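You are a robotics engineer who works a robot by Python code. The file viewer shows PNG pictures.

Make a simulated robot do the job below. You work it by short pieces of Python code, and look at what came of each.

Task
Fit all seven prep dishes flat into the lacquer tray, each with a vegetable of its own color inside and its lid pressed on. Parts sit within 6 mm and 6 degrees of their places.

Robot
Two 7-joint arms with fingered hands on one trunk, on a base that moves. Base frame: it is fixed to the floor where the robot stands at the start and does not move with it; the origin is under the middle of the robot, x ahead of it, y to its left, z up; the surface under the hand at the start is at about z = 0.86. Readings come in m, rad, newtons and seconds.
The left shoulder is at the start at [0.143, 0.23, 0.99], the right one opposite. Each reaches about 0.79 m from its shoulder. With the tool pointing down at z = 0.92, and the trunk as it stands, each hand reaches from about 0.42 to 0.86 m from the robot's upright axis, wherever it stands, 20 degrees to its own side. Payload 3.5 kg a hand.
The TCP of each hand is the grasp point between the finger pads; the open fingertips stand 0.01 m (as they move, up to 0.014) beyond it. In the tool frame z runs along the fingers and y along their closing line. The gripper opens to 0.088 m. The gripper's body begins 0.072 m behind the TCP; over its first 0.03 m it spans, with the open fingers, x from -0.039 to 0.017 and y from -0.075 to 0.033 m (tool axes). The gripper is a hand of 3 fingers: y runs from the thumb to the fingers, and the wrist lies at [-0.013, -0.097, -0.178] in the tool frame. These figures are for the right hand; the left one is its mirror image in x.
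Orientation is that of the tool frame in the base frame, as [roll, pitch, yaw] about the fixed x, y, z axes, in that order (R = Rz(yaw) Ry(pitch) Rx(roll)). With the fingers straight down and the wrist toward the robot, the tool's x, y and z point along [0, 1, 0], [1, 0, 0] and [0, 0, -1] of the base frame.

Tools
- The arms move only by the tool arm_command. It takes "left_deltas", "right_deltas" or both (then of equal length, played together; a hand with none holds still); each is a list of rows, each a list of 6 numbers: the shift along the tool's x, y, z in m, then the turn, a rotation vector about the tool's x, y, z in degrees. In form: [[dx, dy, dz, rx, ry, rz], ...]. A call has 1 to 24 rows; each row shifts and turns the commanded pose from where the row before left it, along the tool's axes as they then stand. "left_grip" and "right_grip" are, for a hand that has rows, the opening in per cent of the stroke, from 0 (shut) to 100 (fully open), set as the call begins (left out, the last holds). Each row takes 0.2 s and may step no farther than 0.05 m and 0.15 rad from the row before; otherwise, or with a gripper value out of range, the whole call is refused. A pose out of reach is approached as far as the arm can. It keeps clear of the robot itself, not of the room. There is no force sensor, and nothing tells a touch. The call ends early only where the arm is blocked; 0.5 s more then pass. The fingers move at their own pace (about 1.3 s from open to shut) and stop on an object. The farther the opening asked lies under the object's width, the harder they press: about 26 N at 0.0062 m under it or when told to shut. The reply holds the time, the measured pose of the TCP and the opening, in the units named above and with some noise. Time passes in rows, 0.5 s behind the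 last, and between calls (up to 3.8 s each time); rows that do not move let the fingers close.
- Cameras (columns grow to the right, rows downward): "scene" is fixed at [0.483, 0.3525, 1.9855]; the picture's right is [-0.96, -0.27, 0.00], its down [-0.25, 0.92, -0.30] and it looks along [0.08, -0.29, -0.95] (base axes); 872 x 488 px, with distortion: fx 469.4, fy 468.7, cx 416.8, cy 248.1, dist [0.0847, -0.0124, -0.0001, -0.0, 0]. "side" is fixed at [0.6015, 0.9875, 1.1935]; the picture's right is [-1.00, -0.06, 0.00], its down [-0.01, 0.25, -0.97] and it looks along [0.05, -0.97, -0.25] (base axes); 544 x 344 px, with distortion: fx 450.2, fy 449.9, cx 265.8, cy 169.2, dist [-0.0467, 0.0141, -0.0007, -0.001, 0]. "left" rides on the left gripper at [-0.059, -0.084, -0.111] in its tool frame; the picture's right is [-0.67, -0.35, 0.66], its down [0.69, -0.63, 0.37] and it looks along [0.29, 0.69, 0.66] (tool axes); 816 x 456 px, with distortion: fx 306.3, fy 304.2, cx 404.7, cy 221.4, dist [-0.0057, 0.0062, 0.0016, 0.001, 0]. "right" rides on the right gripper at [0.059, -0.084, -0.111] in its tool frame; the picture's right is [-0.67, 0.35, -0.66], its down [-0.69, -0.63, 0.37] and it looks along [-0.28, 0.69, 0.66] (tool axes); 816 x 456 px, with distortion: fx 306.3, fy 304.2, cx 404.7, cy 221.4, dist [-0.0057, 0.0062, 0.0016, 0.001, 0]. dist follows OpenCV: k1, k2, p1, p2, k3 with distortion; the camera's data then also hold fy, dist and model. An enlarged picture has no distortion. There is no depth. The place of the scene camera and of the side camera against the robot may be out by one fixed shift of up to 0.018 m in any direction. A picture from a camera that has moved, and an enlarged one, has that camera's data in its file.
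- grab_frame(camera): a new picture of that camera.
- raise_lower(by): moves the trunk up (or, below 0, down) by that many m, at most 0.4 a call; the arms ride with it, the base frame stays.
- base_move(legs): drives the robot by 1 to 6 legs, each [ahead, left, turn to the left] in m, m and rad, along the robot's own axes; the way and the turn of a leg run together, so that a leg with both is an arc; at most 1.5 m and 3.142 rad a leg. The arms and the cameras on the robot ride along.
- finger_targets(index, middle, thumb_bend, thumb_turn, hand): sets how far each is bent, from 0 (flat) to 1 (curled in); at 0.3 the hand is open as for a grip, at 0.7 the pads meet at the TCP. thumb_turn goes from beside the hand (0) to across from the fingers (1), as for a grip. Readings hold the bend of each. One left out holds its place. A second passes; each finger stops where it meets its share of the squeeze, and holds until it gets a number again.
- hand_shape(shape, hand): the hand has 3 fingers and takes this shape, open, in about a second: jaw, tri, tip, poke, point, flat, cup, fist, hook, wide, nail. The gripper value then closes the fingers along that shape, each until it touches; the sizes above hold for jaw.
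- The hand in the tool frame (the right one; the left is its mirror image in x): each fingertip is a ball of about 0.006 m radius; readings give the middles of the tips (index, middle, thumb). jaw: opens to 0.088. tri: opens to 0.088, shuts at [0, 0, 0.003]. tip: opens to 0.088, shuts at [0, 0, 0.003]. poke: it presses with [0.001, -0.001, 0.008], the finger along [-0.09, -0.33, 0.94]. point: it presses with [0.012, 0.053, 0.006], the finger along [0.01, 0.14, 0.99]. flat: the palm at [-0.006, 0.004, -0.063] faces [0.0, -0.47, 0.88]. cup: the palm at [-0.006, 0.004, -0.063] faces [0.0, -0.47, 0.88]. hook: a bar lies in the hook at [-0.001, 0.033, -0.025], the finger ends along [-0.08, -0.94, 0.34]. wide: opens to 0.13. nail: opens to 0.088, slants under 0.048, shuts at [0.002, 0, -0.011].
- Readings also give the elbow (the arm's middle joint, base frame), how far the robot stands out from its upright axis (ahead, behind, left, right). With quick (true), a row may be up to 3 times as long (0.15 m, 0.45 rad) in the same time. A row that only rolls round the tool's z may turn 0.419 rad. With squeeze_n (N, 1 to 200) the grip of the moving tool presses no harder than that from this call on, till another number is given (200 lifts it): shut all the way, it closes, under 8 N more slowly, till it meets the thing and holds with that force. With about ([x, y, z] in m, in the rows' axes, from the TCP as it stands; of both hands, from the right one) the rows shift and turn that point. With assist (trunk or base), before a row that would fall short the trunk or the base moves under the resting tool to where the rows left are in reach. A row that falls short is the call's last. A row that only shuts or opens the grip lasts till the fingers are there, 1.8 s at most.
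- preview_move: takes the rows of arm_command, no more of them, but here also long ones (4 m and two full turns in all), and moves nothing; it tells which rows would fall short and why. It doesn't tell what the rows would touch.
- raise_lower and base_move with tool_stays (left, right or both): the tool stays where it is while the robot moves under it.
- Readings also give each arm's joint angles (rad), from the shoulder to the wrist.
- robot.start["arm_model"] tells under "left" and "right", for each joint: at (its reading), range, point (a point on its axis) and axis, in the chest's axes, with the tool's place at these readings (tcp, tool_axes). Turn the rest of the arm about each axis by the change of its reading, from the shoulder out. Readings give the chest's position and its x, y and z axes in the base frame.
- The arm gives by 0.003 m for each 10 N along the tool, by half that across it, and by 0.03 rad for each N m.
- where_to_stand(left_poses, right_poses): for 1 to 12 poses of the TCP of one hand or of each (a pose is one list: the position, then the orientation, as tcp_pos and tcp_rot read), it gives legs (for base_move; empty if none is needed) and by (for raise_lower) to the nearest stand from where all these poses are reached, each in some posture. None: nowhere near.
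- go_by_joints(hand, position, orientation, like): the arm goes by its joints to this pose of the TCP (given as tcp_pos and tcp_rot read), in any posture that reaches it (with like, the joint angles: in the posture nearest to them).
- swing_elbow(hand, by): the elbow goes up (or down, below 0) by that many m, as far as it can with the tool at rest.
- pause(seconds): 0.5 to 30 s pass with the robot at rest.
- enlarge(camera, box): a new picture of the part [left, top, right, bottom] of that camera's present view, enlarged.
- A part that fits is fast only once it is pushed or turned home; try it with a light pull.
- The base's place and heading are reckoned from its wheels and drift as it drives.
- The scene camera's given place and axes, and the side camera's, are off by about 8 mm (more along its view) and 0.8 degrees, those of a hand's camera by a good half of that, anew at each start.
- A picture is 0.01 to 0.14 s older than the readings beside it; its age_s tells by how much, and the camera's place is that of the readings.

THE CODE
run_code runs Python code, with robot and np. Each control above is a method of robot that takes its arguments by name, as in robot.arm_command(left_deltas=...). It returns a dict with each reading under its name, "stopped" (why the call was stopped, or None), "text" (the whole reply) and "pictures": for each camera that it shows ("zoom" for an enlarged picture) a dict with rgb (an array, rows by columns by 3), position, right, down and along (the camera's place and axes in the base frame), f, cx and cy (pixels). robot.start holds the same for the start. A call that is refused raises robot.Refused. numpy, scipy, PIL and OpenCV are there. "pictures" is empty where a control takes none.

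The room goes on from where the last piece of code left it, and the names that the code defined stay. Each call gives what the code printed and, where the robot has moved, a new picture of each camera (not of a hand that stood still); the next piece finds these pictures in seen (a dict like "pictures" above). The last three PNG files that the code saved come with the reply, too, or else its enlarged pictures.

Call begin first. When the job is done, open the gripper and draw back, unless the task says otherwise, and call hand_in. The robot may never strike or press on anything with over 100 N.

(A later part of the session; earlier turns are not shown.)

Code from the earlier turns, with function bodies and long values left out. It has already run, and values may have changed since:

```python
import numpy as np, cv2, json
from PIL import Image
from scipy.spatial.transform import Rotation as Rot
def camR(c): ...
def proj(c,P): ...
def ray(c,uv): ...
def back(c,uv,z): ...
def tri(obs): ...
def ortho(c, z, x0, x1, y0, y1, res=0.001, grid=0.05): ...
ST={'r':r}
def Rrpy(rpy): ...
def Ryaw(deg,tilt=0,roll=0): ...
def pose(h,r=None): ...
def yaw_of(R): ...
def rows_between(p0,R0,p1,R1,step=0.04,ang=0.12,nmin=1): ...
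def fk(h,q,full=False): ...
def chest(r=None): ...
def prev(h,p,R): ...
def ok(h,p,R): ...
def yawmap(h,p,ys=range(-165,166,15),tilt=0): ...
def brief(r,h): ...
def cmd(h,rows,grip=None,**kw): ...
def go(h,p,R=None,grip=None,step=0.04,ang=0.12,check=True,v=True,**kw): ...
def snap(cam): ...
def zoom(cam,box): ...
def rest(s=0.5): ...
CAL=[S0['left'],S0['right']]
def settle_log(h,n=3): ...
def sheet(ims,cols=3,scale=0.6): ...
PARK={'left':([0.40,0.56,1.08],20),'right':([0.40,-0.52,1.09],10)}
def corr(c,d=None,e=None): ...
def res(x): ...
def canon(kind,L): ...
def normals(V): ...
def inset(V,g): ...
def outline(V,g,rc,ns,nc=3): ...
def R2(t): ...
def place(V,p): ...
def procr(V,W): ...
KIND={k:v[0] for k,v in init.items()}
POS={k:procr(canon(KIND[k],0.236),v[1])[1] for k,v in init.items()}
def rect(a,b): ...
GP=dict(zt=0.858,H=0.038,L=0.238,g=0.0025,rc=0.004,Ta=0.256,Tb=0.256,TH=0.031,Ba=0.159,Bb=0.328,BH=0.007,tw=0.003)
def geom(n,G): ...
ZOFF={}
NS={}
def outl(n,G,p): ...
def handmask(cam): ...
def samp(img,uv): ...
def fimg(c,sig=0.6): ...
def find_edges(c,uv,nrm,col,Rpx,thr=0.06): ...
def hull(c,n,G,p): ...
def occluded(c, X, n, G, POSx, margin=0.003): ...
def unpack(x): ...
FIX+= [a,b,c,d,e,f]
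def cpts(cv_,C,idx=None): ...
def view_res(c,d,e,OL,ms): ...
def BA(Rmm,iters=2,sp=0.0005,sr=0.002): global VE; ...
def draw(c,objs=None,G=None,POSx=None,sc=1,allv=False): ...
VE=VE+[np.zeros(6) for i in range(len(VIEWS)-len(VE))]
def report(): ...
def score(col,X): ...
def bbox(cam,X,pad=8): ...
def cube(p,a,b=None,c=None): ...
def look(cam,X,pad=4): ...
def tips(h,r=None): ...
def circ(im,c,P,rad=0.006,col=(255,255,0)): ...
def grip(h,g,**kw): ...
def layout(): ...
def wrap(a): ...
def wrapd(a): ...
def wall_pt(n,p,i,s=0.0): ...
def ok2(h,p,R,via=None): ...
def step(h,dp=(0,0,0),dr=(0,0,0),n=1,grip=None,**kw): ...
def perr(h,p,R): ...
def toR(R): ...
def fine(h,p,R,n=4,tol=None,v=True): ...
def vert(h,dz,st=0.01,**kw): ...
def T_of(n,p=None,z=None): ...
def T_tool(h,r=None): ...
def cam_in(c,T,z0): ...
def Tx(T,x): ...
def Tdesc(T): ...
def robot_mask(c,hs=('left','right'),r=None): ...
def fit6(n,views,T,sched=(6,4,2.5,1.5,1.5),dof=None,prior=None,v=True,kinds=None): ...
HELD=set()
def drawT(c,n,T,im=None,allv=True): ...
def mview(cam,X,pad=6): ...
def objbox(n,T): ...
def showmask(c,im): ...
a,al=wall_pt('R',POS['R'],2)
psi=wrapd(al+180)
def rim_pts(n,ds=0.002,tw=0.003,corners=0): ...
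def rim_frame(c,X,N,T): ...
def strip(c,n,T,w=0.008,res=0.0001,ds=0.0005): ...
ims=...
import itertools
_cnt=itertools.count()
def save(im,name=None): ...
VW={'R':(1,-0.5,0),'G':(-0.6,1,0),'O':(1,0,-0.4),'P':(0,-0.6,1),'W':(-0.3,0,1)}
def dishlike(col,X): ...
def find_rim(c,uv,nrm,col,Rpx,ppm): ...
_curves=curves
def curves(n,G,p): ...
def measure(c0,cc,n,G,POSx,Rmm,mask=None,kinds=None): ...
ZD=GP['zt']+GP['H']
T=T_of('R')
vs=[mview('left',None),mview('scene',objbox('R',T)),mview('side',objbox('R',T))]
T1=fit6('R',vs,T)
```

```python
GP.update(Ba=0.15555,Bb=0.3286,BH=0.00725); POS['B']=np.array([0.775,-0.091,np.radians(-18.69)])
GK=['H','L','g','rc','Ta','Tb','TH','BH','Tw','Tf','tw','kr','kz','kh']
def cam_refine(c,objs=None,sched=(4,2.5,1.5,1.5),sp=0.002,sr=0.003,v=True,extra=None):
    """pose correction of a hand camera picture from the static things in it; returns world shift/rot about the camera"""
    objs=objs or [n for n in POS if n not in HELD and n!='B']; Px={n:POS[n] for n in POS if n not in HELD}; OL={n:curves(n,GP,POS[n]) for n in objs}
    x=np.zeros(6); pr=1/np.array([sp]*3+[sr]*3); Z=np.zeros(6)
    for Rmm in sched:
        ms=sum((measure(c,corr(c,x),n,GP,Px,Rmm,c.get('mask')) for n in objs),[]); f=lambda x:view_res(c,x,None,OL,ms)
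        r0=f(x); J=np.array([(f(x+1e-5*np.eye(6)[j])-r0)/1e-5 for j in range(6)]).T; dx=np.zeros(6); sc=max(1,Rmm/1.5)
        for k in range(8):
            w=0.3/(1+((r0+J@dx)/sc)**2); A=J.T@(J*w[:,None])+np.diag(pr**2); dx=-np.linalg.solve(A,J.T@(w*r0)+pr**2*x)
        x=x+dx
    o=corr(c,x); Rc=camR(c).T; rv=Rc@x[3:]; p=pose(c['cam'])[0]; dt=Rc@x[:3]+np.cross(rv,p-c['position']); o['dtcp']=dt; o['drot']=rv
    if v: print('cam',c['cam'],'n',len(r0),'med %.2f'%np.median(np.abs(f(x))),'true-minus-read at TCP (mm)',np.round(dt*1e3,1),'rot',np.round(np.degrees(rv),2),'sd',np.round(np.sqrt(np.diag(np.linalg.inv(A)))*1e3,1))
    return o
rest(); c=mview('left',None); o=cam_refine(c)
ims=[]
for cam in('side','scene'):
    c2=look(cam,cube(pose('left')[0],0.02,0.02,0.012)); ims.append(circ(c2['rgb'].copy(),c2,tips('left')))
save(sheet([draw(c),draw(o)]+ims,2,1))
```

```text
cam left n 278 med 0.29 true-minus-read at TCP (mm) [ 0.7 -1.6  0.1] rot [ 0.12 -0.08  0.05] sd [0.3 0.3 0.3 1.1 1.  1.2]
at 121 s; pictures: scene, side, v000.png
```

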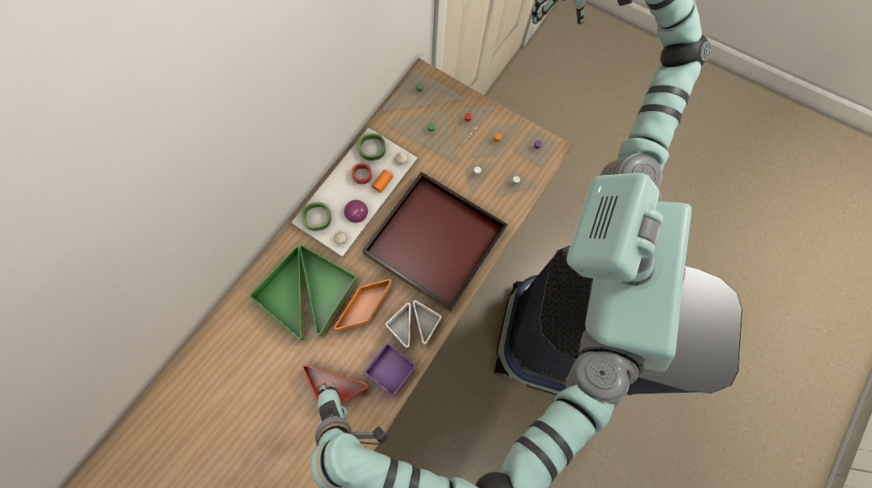

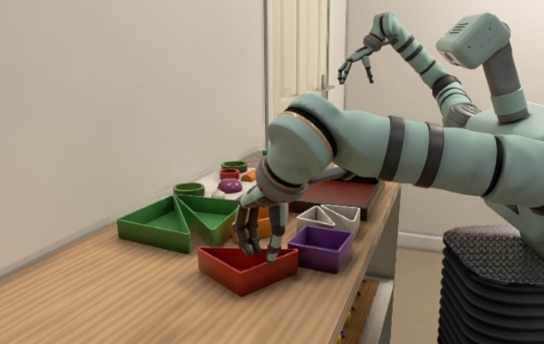

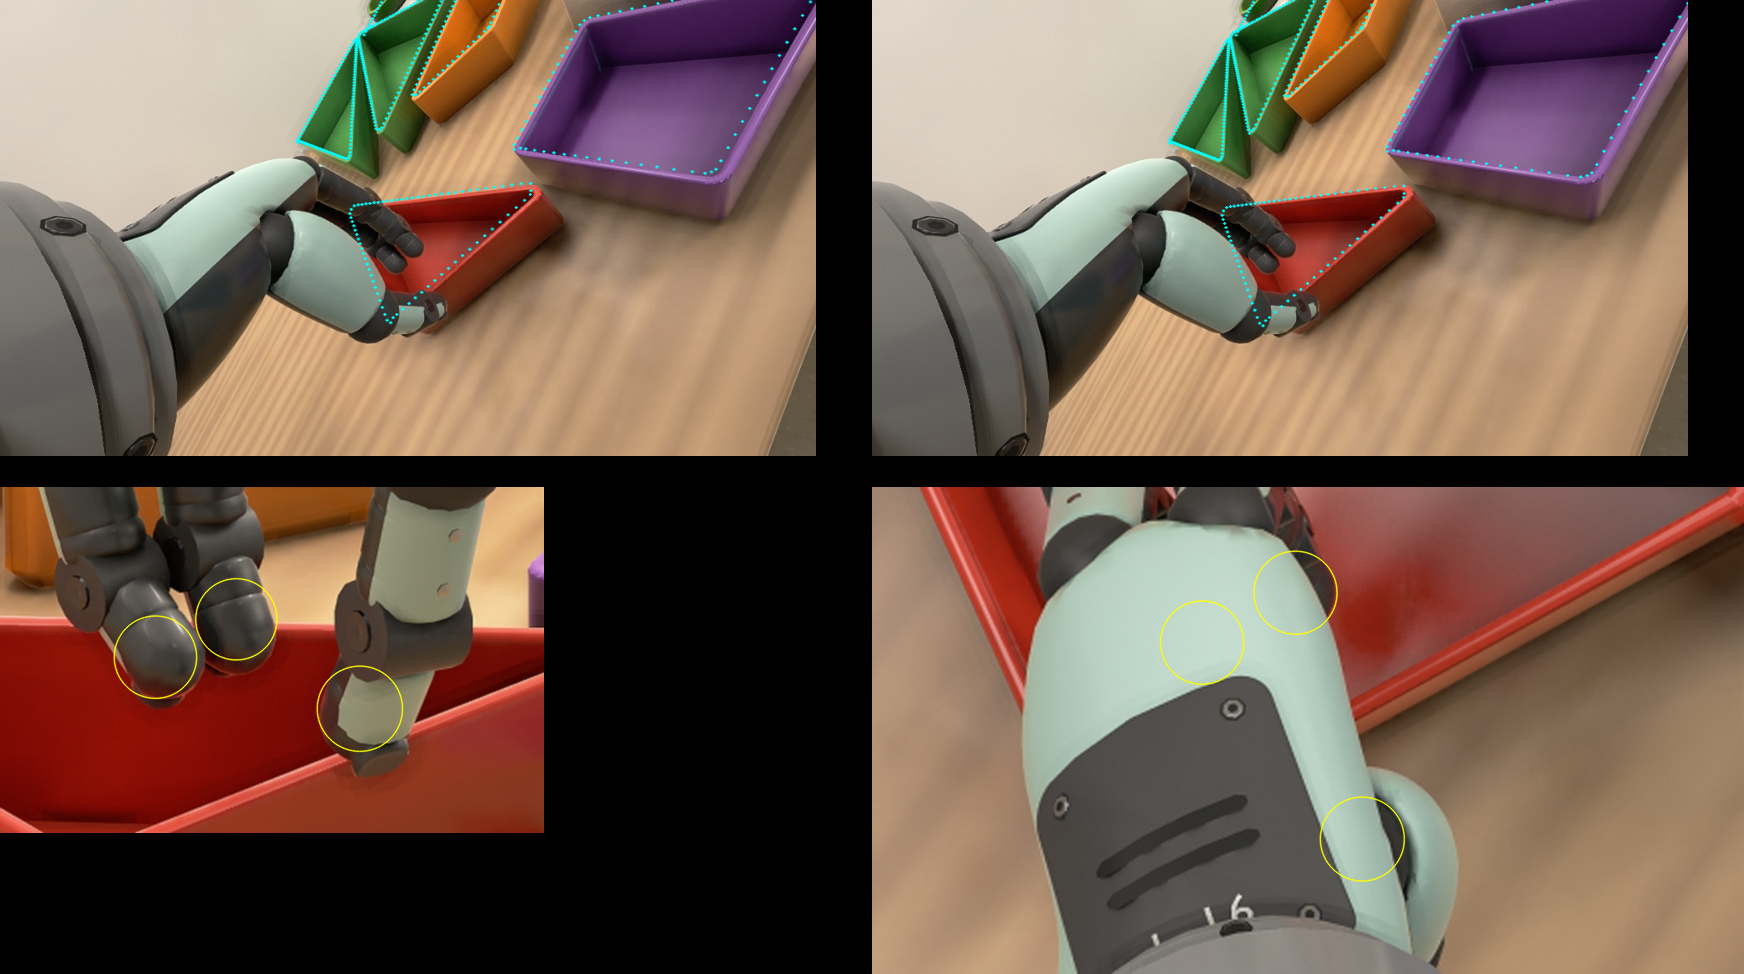

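```python
def views_for(n,T,h='left',cams_=('scene','side'),refine=True):
    vs=[]
    if h:
        c=mview(h,None); vs.append(cam_refine(c) if refine else c)
    return vs+[mview(k,objbox(n,T)) for k in cams_]
def show(n,T,vs): save(sheet([drawT(c,n,T) for c in vs],2,1))
a,al=wall_pt('R',POS['R'],2); psi=wrapd(al+180)
fine('left',[a[0]-0.0007,a[1]+0.0016,0.908],psi,2); vert('left',-0.015); print(brief(ST['r'],'left'))
r=grip('left',0); r=rest(); print(brief(r,'left'),r['left_fingertips'])
HELD={'R'}
vs=views_for('R',T_of('R')); T1=fit6('R',vs,T_of('R')); TI=np.linalg.inv(T_tool('left'))@T1
vert('left',0.015,0.005); r=rest(); print(brief(r,'left'),r['left_fingertips'])
Tp=T_tool('left')@TI; vs=views_for('R',Tp); T2=fit6('R',vs,Tp,sched=(10,8,6,4,2.5,1.5)); show('R',T2,vs)
```

```text
fine left [0.6459, 0.414, 0.908] err [2.3 0.2 1.1] [-0.3   0.18 -0.08]
t=122.9 left p=[0.6477, 0.4141, 0.8941] yaw=-46.17 zt=[-0.003, -0.005, -1.0] w=0.0231 stop=None
t=125.5 left p=[0.6478, 0.4138, 0.8944] yaw=-46.00 zt=[-0.005, 0.003, -1.0] w=0.0 stop=None [[-0.0052, 0.0026, 0.0037], [0.0067, 0.0041, 0.0016], [-0.0001, -0.0061, 0.0025]]
cam left n 221 med 0.27 true-minus-read at TCP (mm) [ 0.6 -2.2  0.2] rot [-0.01  0.02 -0.02] sd [0.3 0.3 0.3 1.3 1.2 1.4]
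fit R xyz=[0.6702, 0.3844, 0.8972] th=-4.06 tiltvec=[0.13, -0.07] n [31, 58, 52] med 0.36 sd [0.14 0.1  0.11] [0.21 0.13 0.12]
t=127.1 left p=[0.6469, 0.4139, 0.9076] yaw=-46.05 zt=[-0.006, 0.003, -1.0] w=0.0 stop=None [[-0.0059, 0.0032, 0.0029], [0.0072, 0.005, 0.0015], [-0.0001, -0.0061, 0.0025]]
cam left n 239 med 0.23 true-minus-read at TCP (mm) [ 0.6 -1.1 -0.1] rot [ 0.02 -0.05  0.14] sd [0.3 0.3 0.3 1.2 1.2 1.3]
fit R xyz=[0.6689, 0.3833, 0.9066] th=-5.99 tiltvec=[7.49, 4.58] n [33, 57, 53] med 0.37 sd [0.17 0.09 0.11] [0.19 0.12 0.12]
at 127 s; pictures: scene, left, side, v001.png
```

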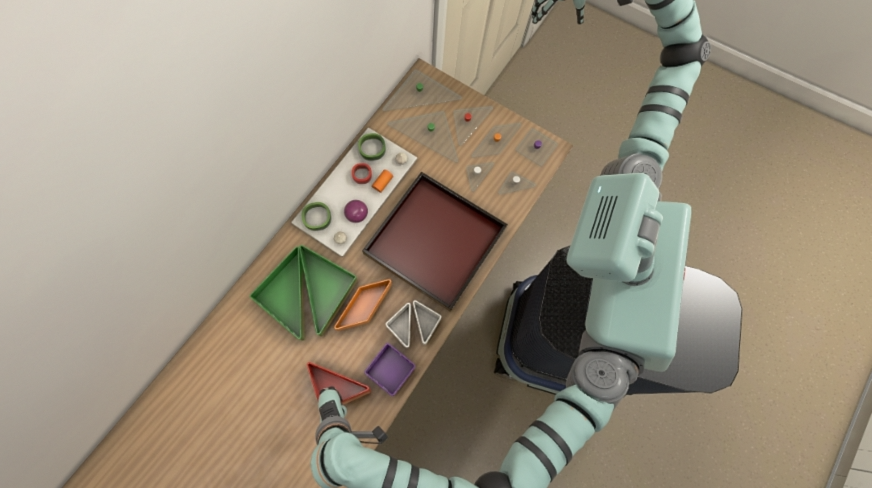

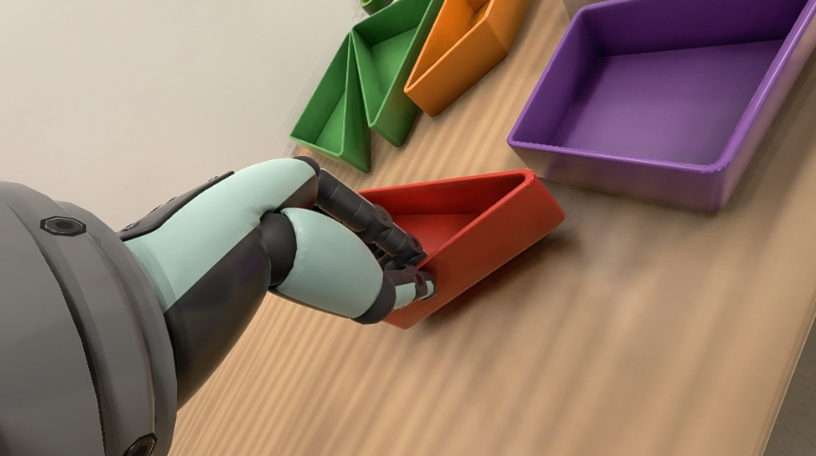

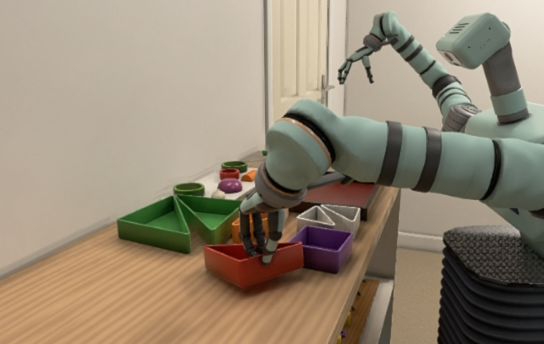

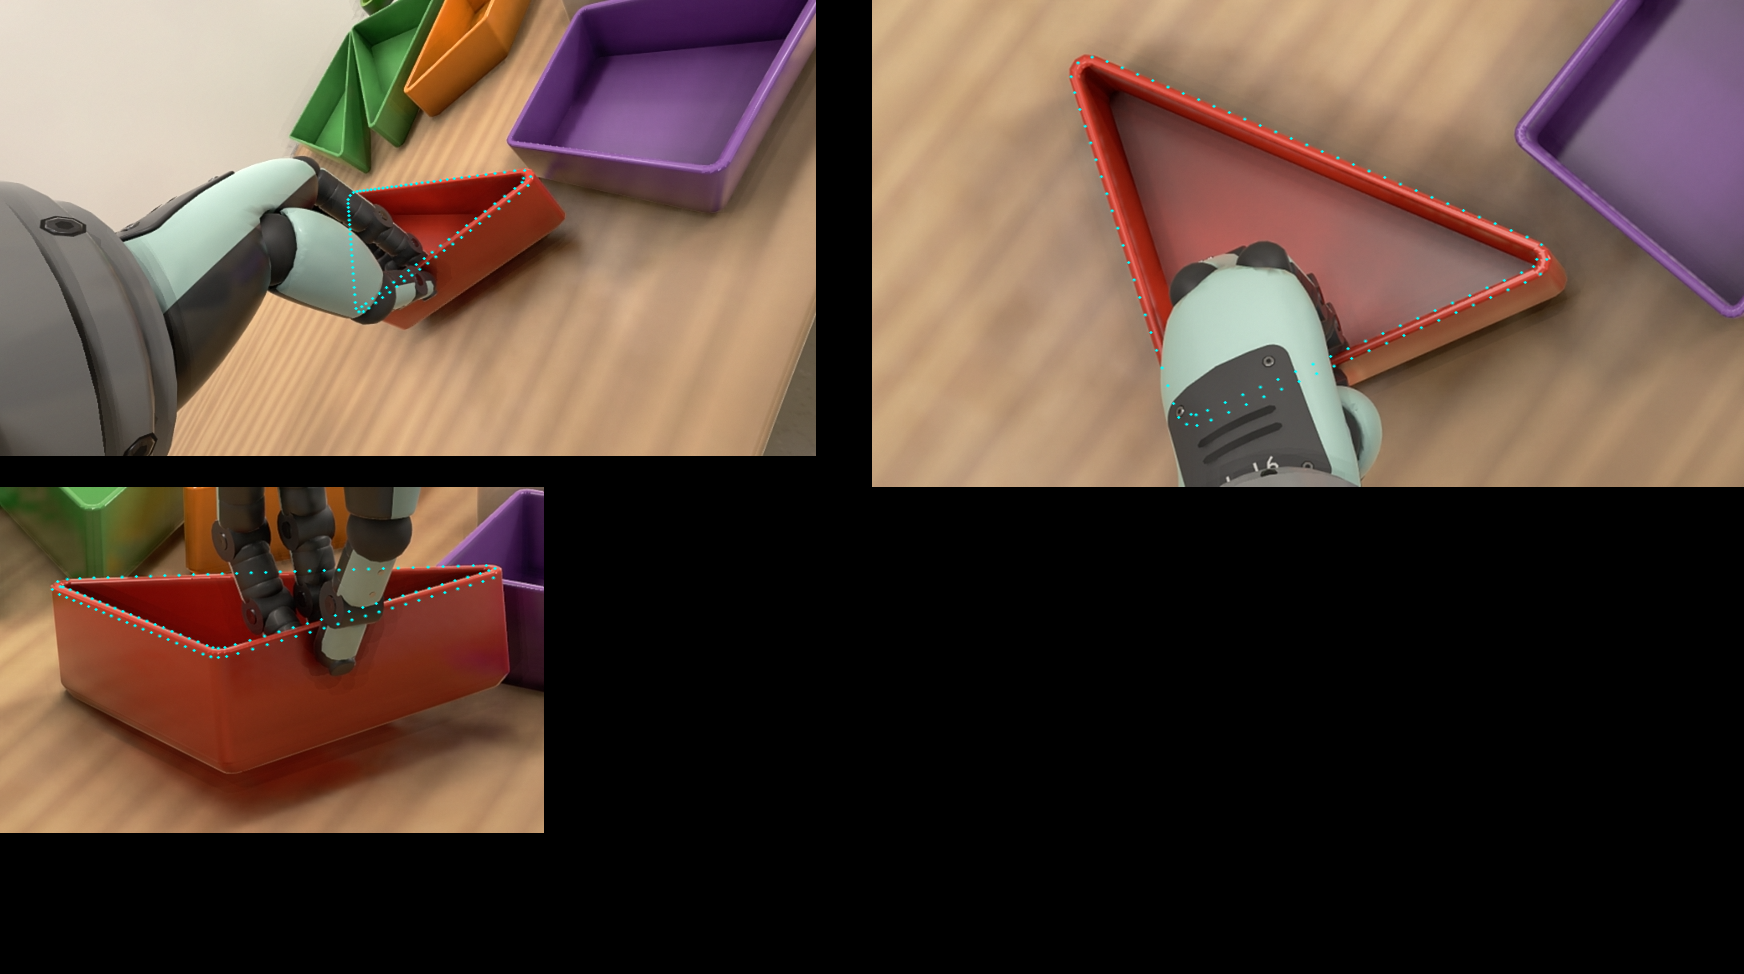

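```python
def lowest(n,T): return objbox(n,T)[:,2].min()
TI=np.linalg.inv(T_tool('left'))@T2
for k in range(2):
    vert('left',0.006,0.003); r=rest(); print(brief(r,'left'),r['left_fingertips'])
    Tp=T_tool('left')@TI; vs=views_for('R',Tp); T2=fit6('R',vs,Tp,sched=(10,8,6,4,2.5,1.5)); TI=np.linalg.inv(T_tool('left'))@T2; print('lowest',lowest('R',T2))
    if lowest('R',T2)<0.863 and np.degrees(np.arccos(T2[2,2]))>14: break
show('R',T2,vs)
```

```text
t=128.3 left p=[0.647, 0.4147, 0.9137] yaw=-46.05 zt=[-0.006, 0.003, -1.0] w=0.0 stop=None [[-0.0059, 0.0032, 0.0029], [0.0063, 0.0049, 0.001], [-0.0005, -0.0055, 0.0019]]
cam left n 246 med 0.27 true-minus-read at TCP (mm) [ 0.4 -1.8  1.9] rot [ 0.04 -0.08 -0.04] sd [0.3 0.3 0.3 1.2 1.1 1.3]
fit R xyz=[0.669, 0.3832, 0.9104] th=-6.03 tiltvec=[9.66, 7.13] n [34, 57, 53] med 0.43 sd [0.18 0.09 0.11] [0.18 0.11 0.12]
lowest 0.8593895827651623
t=129.5 left p=[0.6475, 0.4138, 0.919] yaw=-46.11 zt=[-0.005, 0.004, -1.0] w=0.0 stop=None [[-0.0055, 0.0045, 0.0049], [0.0063, 0.0049, 0.001], [-0.0021, -0.005, 0.001]]
cam left n 246 med 0.30 true-minus-read at TCP (mm) [-1.4 -1.3 -0.4] rot [ 0.07  0.03 -0.05] sd [0.3 0.3 0.3 1.2 1.1 1.3]
fit R xyz=[0.6729, 0.3848, 0.9133] th=0.78 tiltvec=[12.34, 9.89] n [30, 58, 54] med 0.31 sd [0.17 0.09 0.11] [0.18 0.11 0.12]
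lowest 0.8587554225278424
at 130 s; pictures: scene, left, side, v002.png
```

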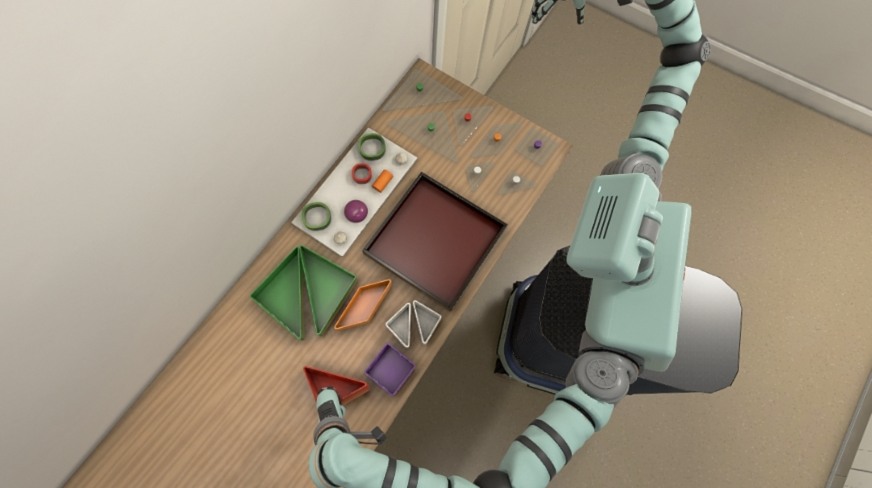

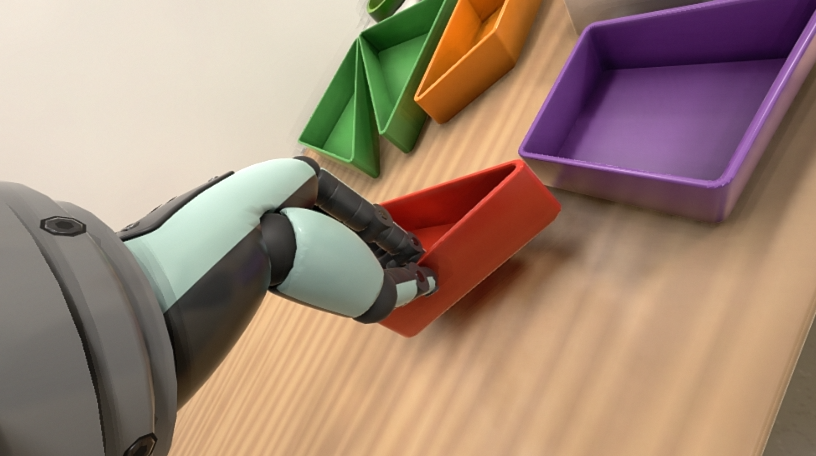

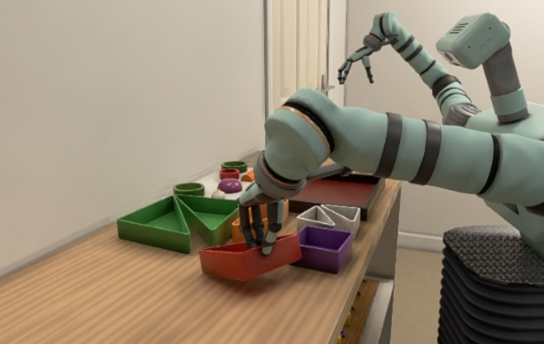

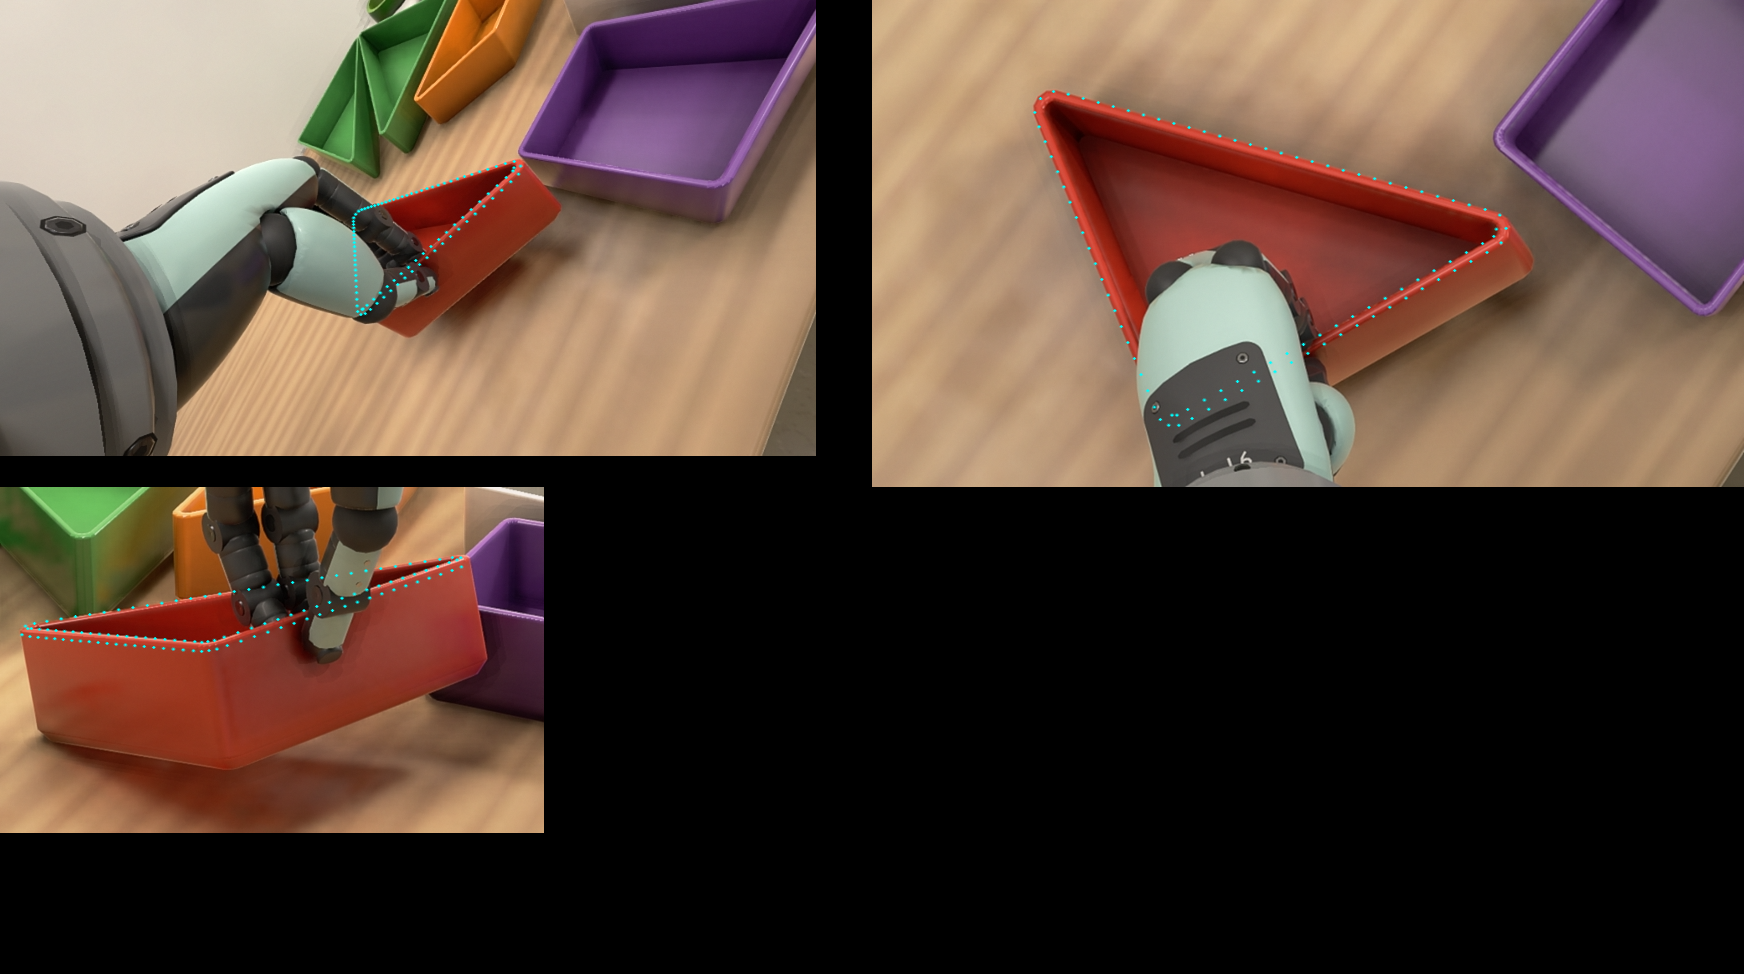

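```python
vert('left',-0.0255,0.004); r=rest(); print(brief(r,'left'))
r=grip('left',22); r=rest(); print(brief(r,'left'),r['left_fingertips'])
vert('left',0.06); HELD=set()
def locate(n,T0=None,sched=(10,7,4,2.5,1.5),cams_=('scene','side'),dof=(0,1,5),disp=False):
    T=T_of(n) if T0 is None else T0; vs=[mview(k,objbox(n,T),10) for k in cams_]
    T=fit6(n,vs,T,sched=sched,dof=list(dof)); POS[n]=np.r_[T[:2,3],np.arctan2(T[1,0],T[0,0])]
    if disp: show(n,T,vs)
    return T
T=locate('R',disp=True)
```

```text
t=131.9 left p=[0.6465, 0.4147, 0.8936] yaw=-46.00 zt=[-0.003, 0.002, -1.0] w=0.0 stop=None
t=133.6 left p=[0.6475, 0.4149, 0.8938] yaw=-46.17 zt=[-0.005, 0.003, -1.0] w=0.0212 stop=None [[-0.0054, 0.0159, 0.0024], [0.0087, 0.0152, 0.0035], [0.0006, -0.0156, 0.0022]]
fit R xyz=[0.6746, 0.3898, 0.8972] th=6.01 tiltvec=[0.0, 0.0] n [58, 75] med 0.50 sd [0.15 0.08 0.  ] [0.   0.   0.12]
at 135 s; pictures: scene, left, side, v003.png
```

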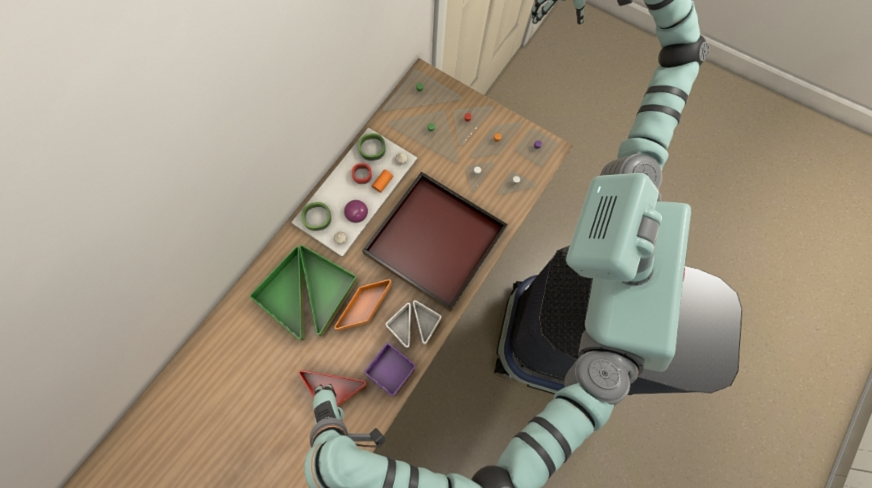

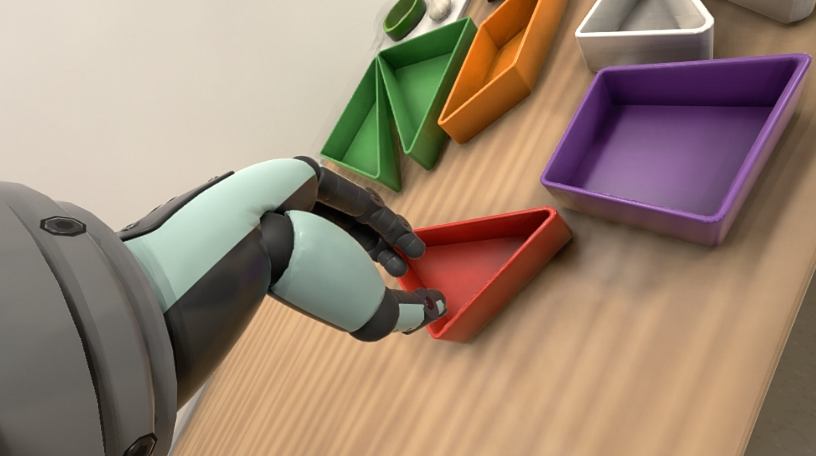

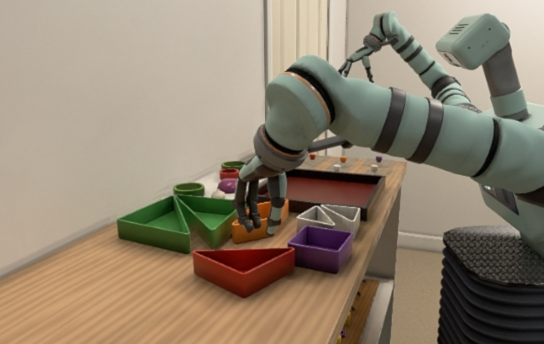

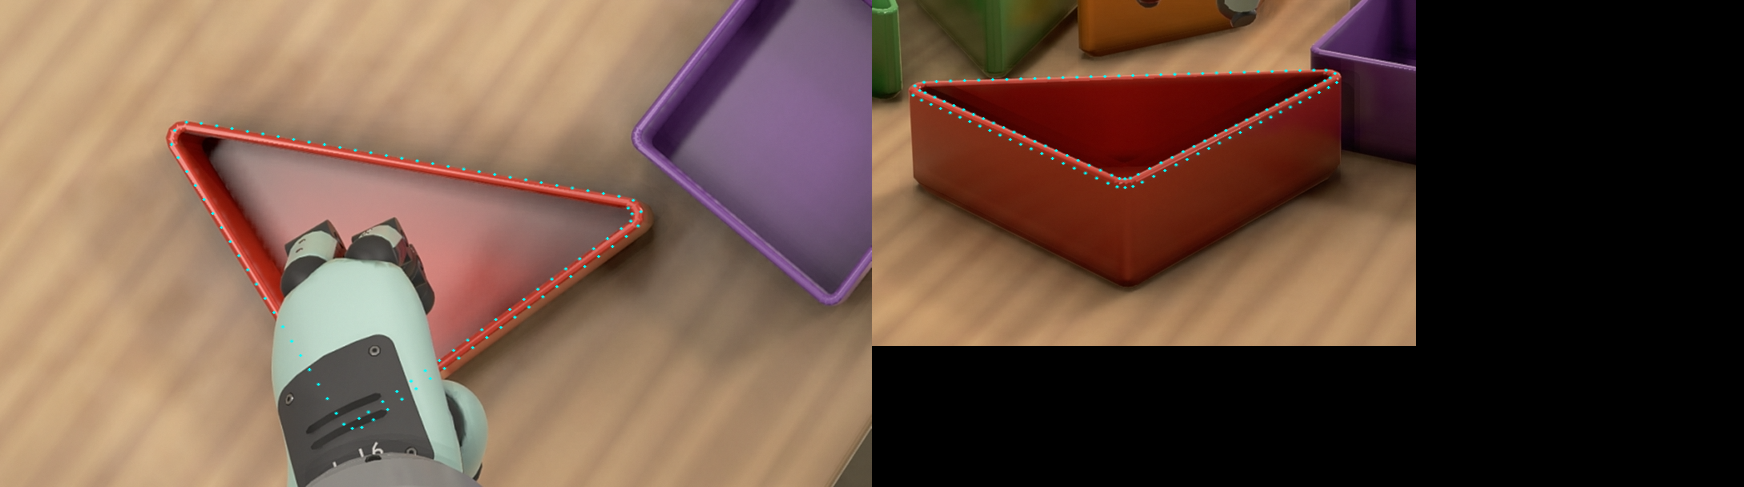

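```python
go('left',[0.66,0.48,1.12],3)
def toolgrid(c,h,x=0.0,y0=-0.09,y1=0.09,z0=-0.06,z1=0.02,res=0.00022):
    p,R=pose(h); ys=np.arange(y1,y0,-res); zs=np.arange(z0,z1,res); Z,Y=np.meshgrid(zs,ys,indexing='ij')
    uv=proj(c,p+np.stack([np.full_like(Y,x),Y,Z],-1)@R.T); im=np.clip(samp(fimg(c,0.3),uv),0,255).astype(np.uint8); ov=im.copy()
    for y in np.arange(-0.08,0.081,0.01): 
        u=int((y1-y)/res); cv2.line(ov,(u,0),(u,im.shape[0]),(0,0,255),1); cv2.putText(im,'%d'%round(y*1000),(u+1,10),0,0.35,(255,0,0),1);cv2.putText(ov,'%d'%round(y*1000),(u+1,10),0,0.35,(255,0,0),1)
    for z in np.arange(-0.05,0.011,0.01): 
        u=int((z-z0)/res); cv2.line(ov,(0,u),(im.shape[1],u),(0,0,255),1); cv2.putText(im,'%d'%round(z*1000),(1,u-1),0,0.35,(255,0,0),1);cv2.putText(ov,'%d'%round(z*1000),(1,u-1),0,0.35,(255,0,0),1)
    return cv2.addWeighted(im,0.7,ov,0.3,0)
ims=[]
def prof(tag):
    r=rest(); print(tag,r['left_gripper_width'],r['left_fingertips'],r['left_bend'])
    c=look('side',cube(pose('left')[0]+[0,0,0.02],0.09,0.001,0.042)); im=toolgrid(c,'left'); cv2.putText(im,str(tag),(380,350),0,0.7,(255,0,0),2); ims.append(im)
for g in (15,35,55,75,100): grip('left',g); prof(g)
ST['r']=robot.hand_shape(shape='wide',hand='left'); prof('wide')
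ST['r']=robot.hand_shape(shape='tri',hand='left'); grip('left',30); prof('tri30')
ST['r']=robot.hand_shape(shape='tip',hand='left'); grip('left',30); prof('tip30')
ST['r']=robot.hand_shape(shape='nail',hand='left'); grip('left',30); prof('nail30')
ST['r']=robot.hand_shape(shape='poke',hand='left'); prof('poke')
ST['r']=robot.hand_shape(shape='jaw',hand='left')
save(sheet(ims,2,1))
```

```text
t=137.8 left p=[0.6579, 0.4792, 1.1215] yaw=2.99 zt=[0.002, -0.002, -1.0] w=0.0212 stop=None err [-2.1, -0.8, 1.5] [-0.11, -0.1, -0.01]
15 0.0118 [[-0.0053, 0.0117, 0.0049], [0.0085, 0.012, 0.0026], [0.0001, -0.0128, 0.0034]] [0.64, 0.64, 0.66, 1.0]
35 0.029 [[-0.0048, 0.0215, 0.004], [0.0089, 0.0216, 0.0029], [0.0017, -0.0224, 0.0034]] [0.56, 0.56, 0.57, 1.0]
55 0.047 [[-0.005, 0.0293, 0.0039], [0.0102, 0.0307, 0.0029], [0.0003, -0.0302, 0.0028]] [0.48, 0.48, 0.49, 1.0]
75 0.0677 [[-0.0062, 0.0393, 0.0036], [0.0095, 0.0393, 0.0032], [0.0001, -0.0385, 0.0027]] [0.4, 0.4, 0.39, 0.99]
100 0.0827 [[-0.0047, 0.0492, 0.0021], [0.0095, 0.0502, 0.0035], [-0.0005, -0.0511, 0.0008]] [0.3, 0.3, 0.35, 0.98]
wide 0.1299 [[-0.0051, 0.0699, -0.0135], [0.0085, 0.0707, -0.0111], [0.0006, -0.0715, -0.013]] [0.14, 0.15, 0.0, 1.0]
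tri30 0.0255 [[-0.0081, 0.0183, 0.0045], [0.0068, 0.0185, 0.0034], [-0.0002, -0.02, 0.0028]] [0.58, 0.58, 0.59, 1.0]
tip30 0.0246 [[0.0, 0.0197, 0.0028], [0.0072, -0.0033, -0.0391], [-0.0003, -0.0199, 0.0022]] [0.58, 0.93, 0.59, 1.0]
nail30 0.0263 [[-0.0014, 0.0194, -0.0098], [0.0073, -0.0029, -0.0408], [-0.0007, -0.0196, -0.0116]] [0.69, 0.93, 0.5, 1.0]
poke 0.0 [[-0.0018, -0.0004, 0.0022], [0.0082, -0.0027, -0.0401], [-0.0051, -0.0015, -0.0337]] [0.71, 0.93, 1.0, 1.0]
at 163 s; pictures: scene, left, side, v004.png
```

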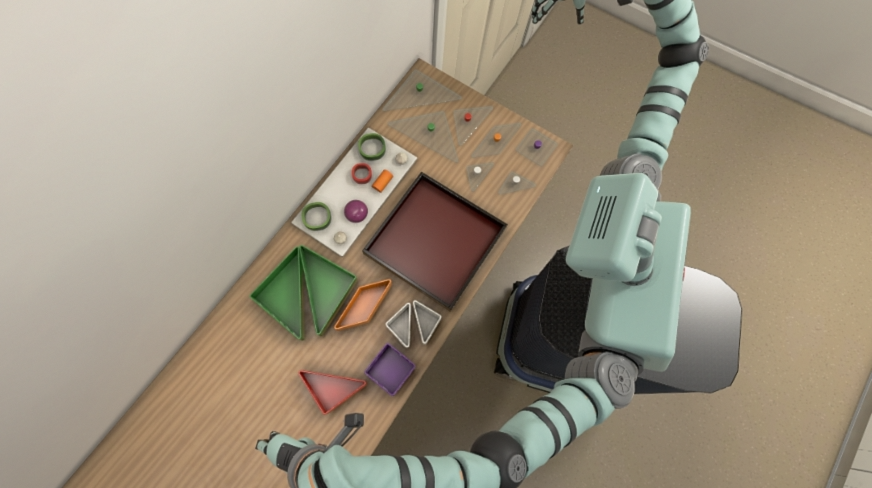

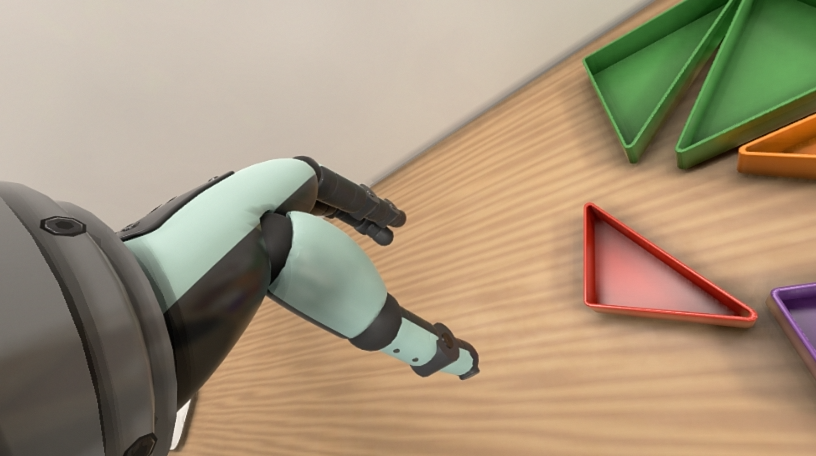

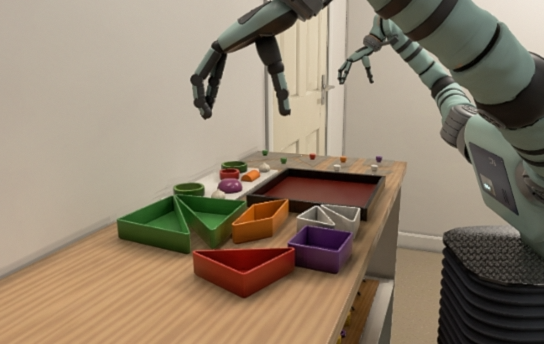

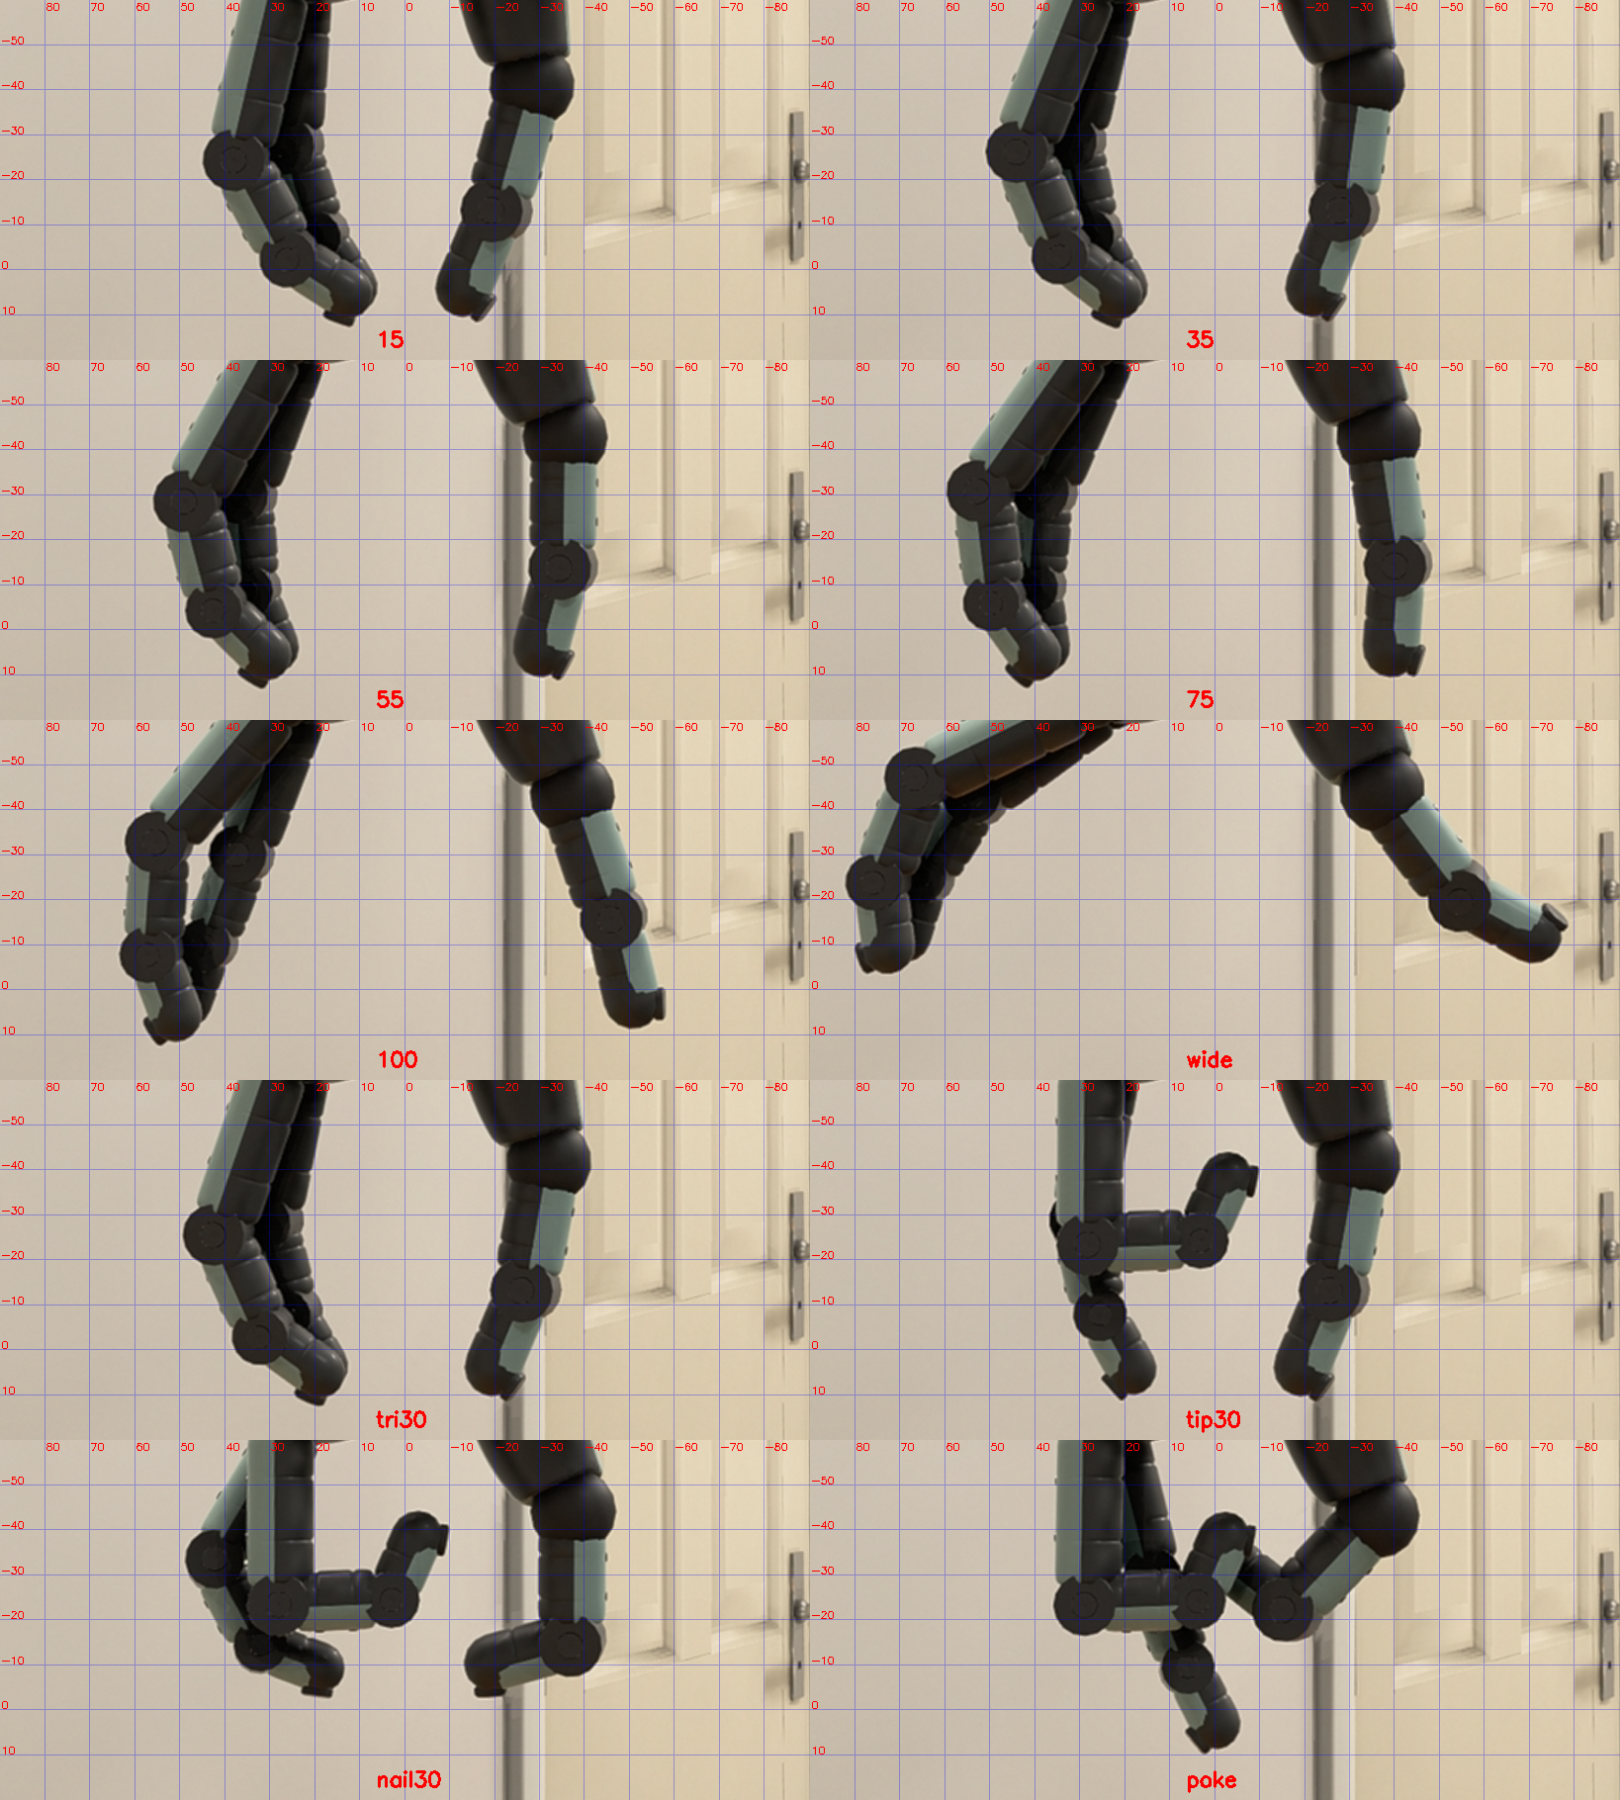

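```python
go('left',*PARK['left'])
T=locate('R')
bz=[look('scene',cube([0.80,0.01,0.87],0.08,0.085,0.01)),look('scene',cube([0.74,-0.17,0.87],0.08,0.09,0.01))]
bs=[look('side',cube([0.80,0.0,0.88],0.085,0.05,0.02)),look('side',cube([0.75,-0.17,0.88],0.075,0.05,0.02))]
save(sheet([ortho(bz[0],0.88,0.70,0.90,-0.09,0.11,res=0.00025,grid=0.02),ortho(bz[1],0.88,0.64,0.84,-0.27,-0.07,res=0.00025,grid=0.02)],2,1))
save(sheet([c['rgb'] for c in bs],2,1.6))
print([ (c['f'],c['cx'],c['cy']) for c in bs])
```

```text
t=165.9 left p=[0.4013, 0.5618, 1.0766] yaw=19.72 zt=[-0.0, 0.002, -1.0] w=0.085 stop=None err [1.3, 1.8, -3.4] [0.12, 0.01, -0.28]
fit R xyz=[0.674, 0.39, 0.8972] th=6.34 tiltvec=[0.0, 0.0] n [75, 75] med 0.79 sd [0.13 0.09 0.  ] [0.   0.   0.12]
[(2715.7, 633.3, 47.0), (3546.9, 494.8, 158.5)]
at 166 s; pictures: scene, left, side, v005.png, v006.png
```

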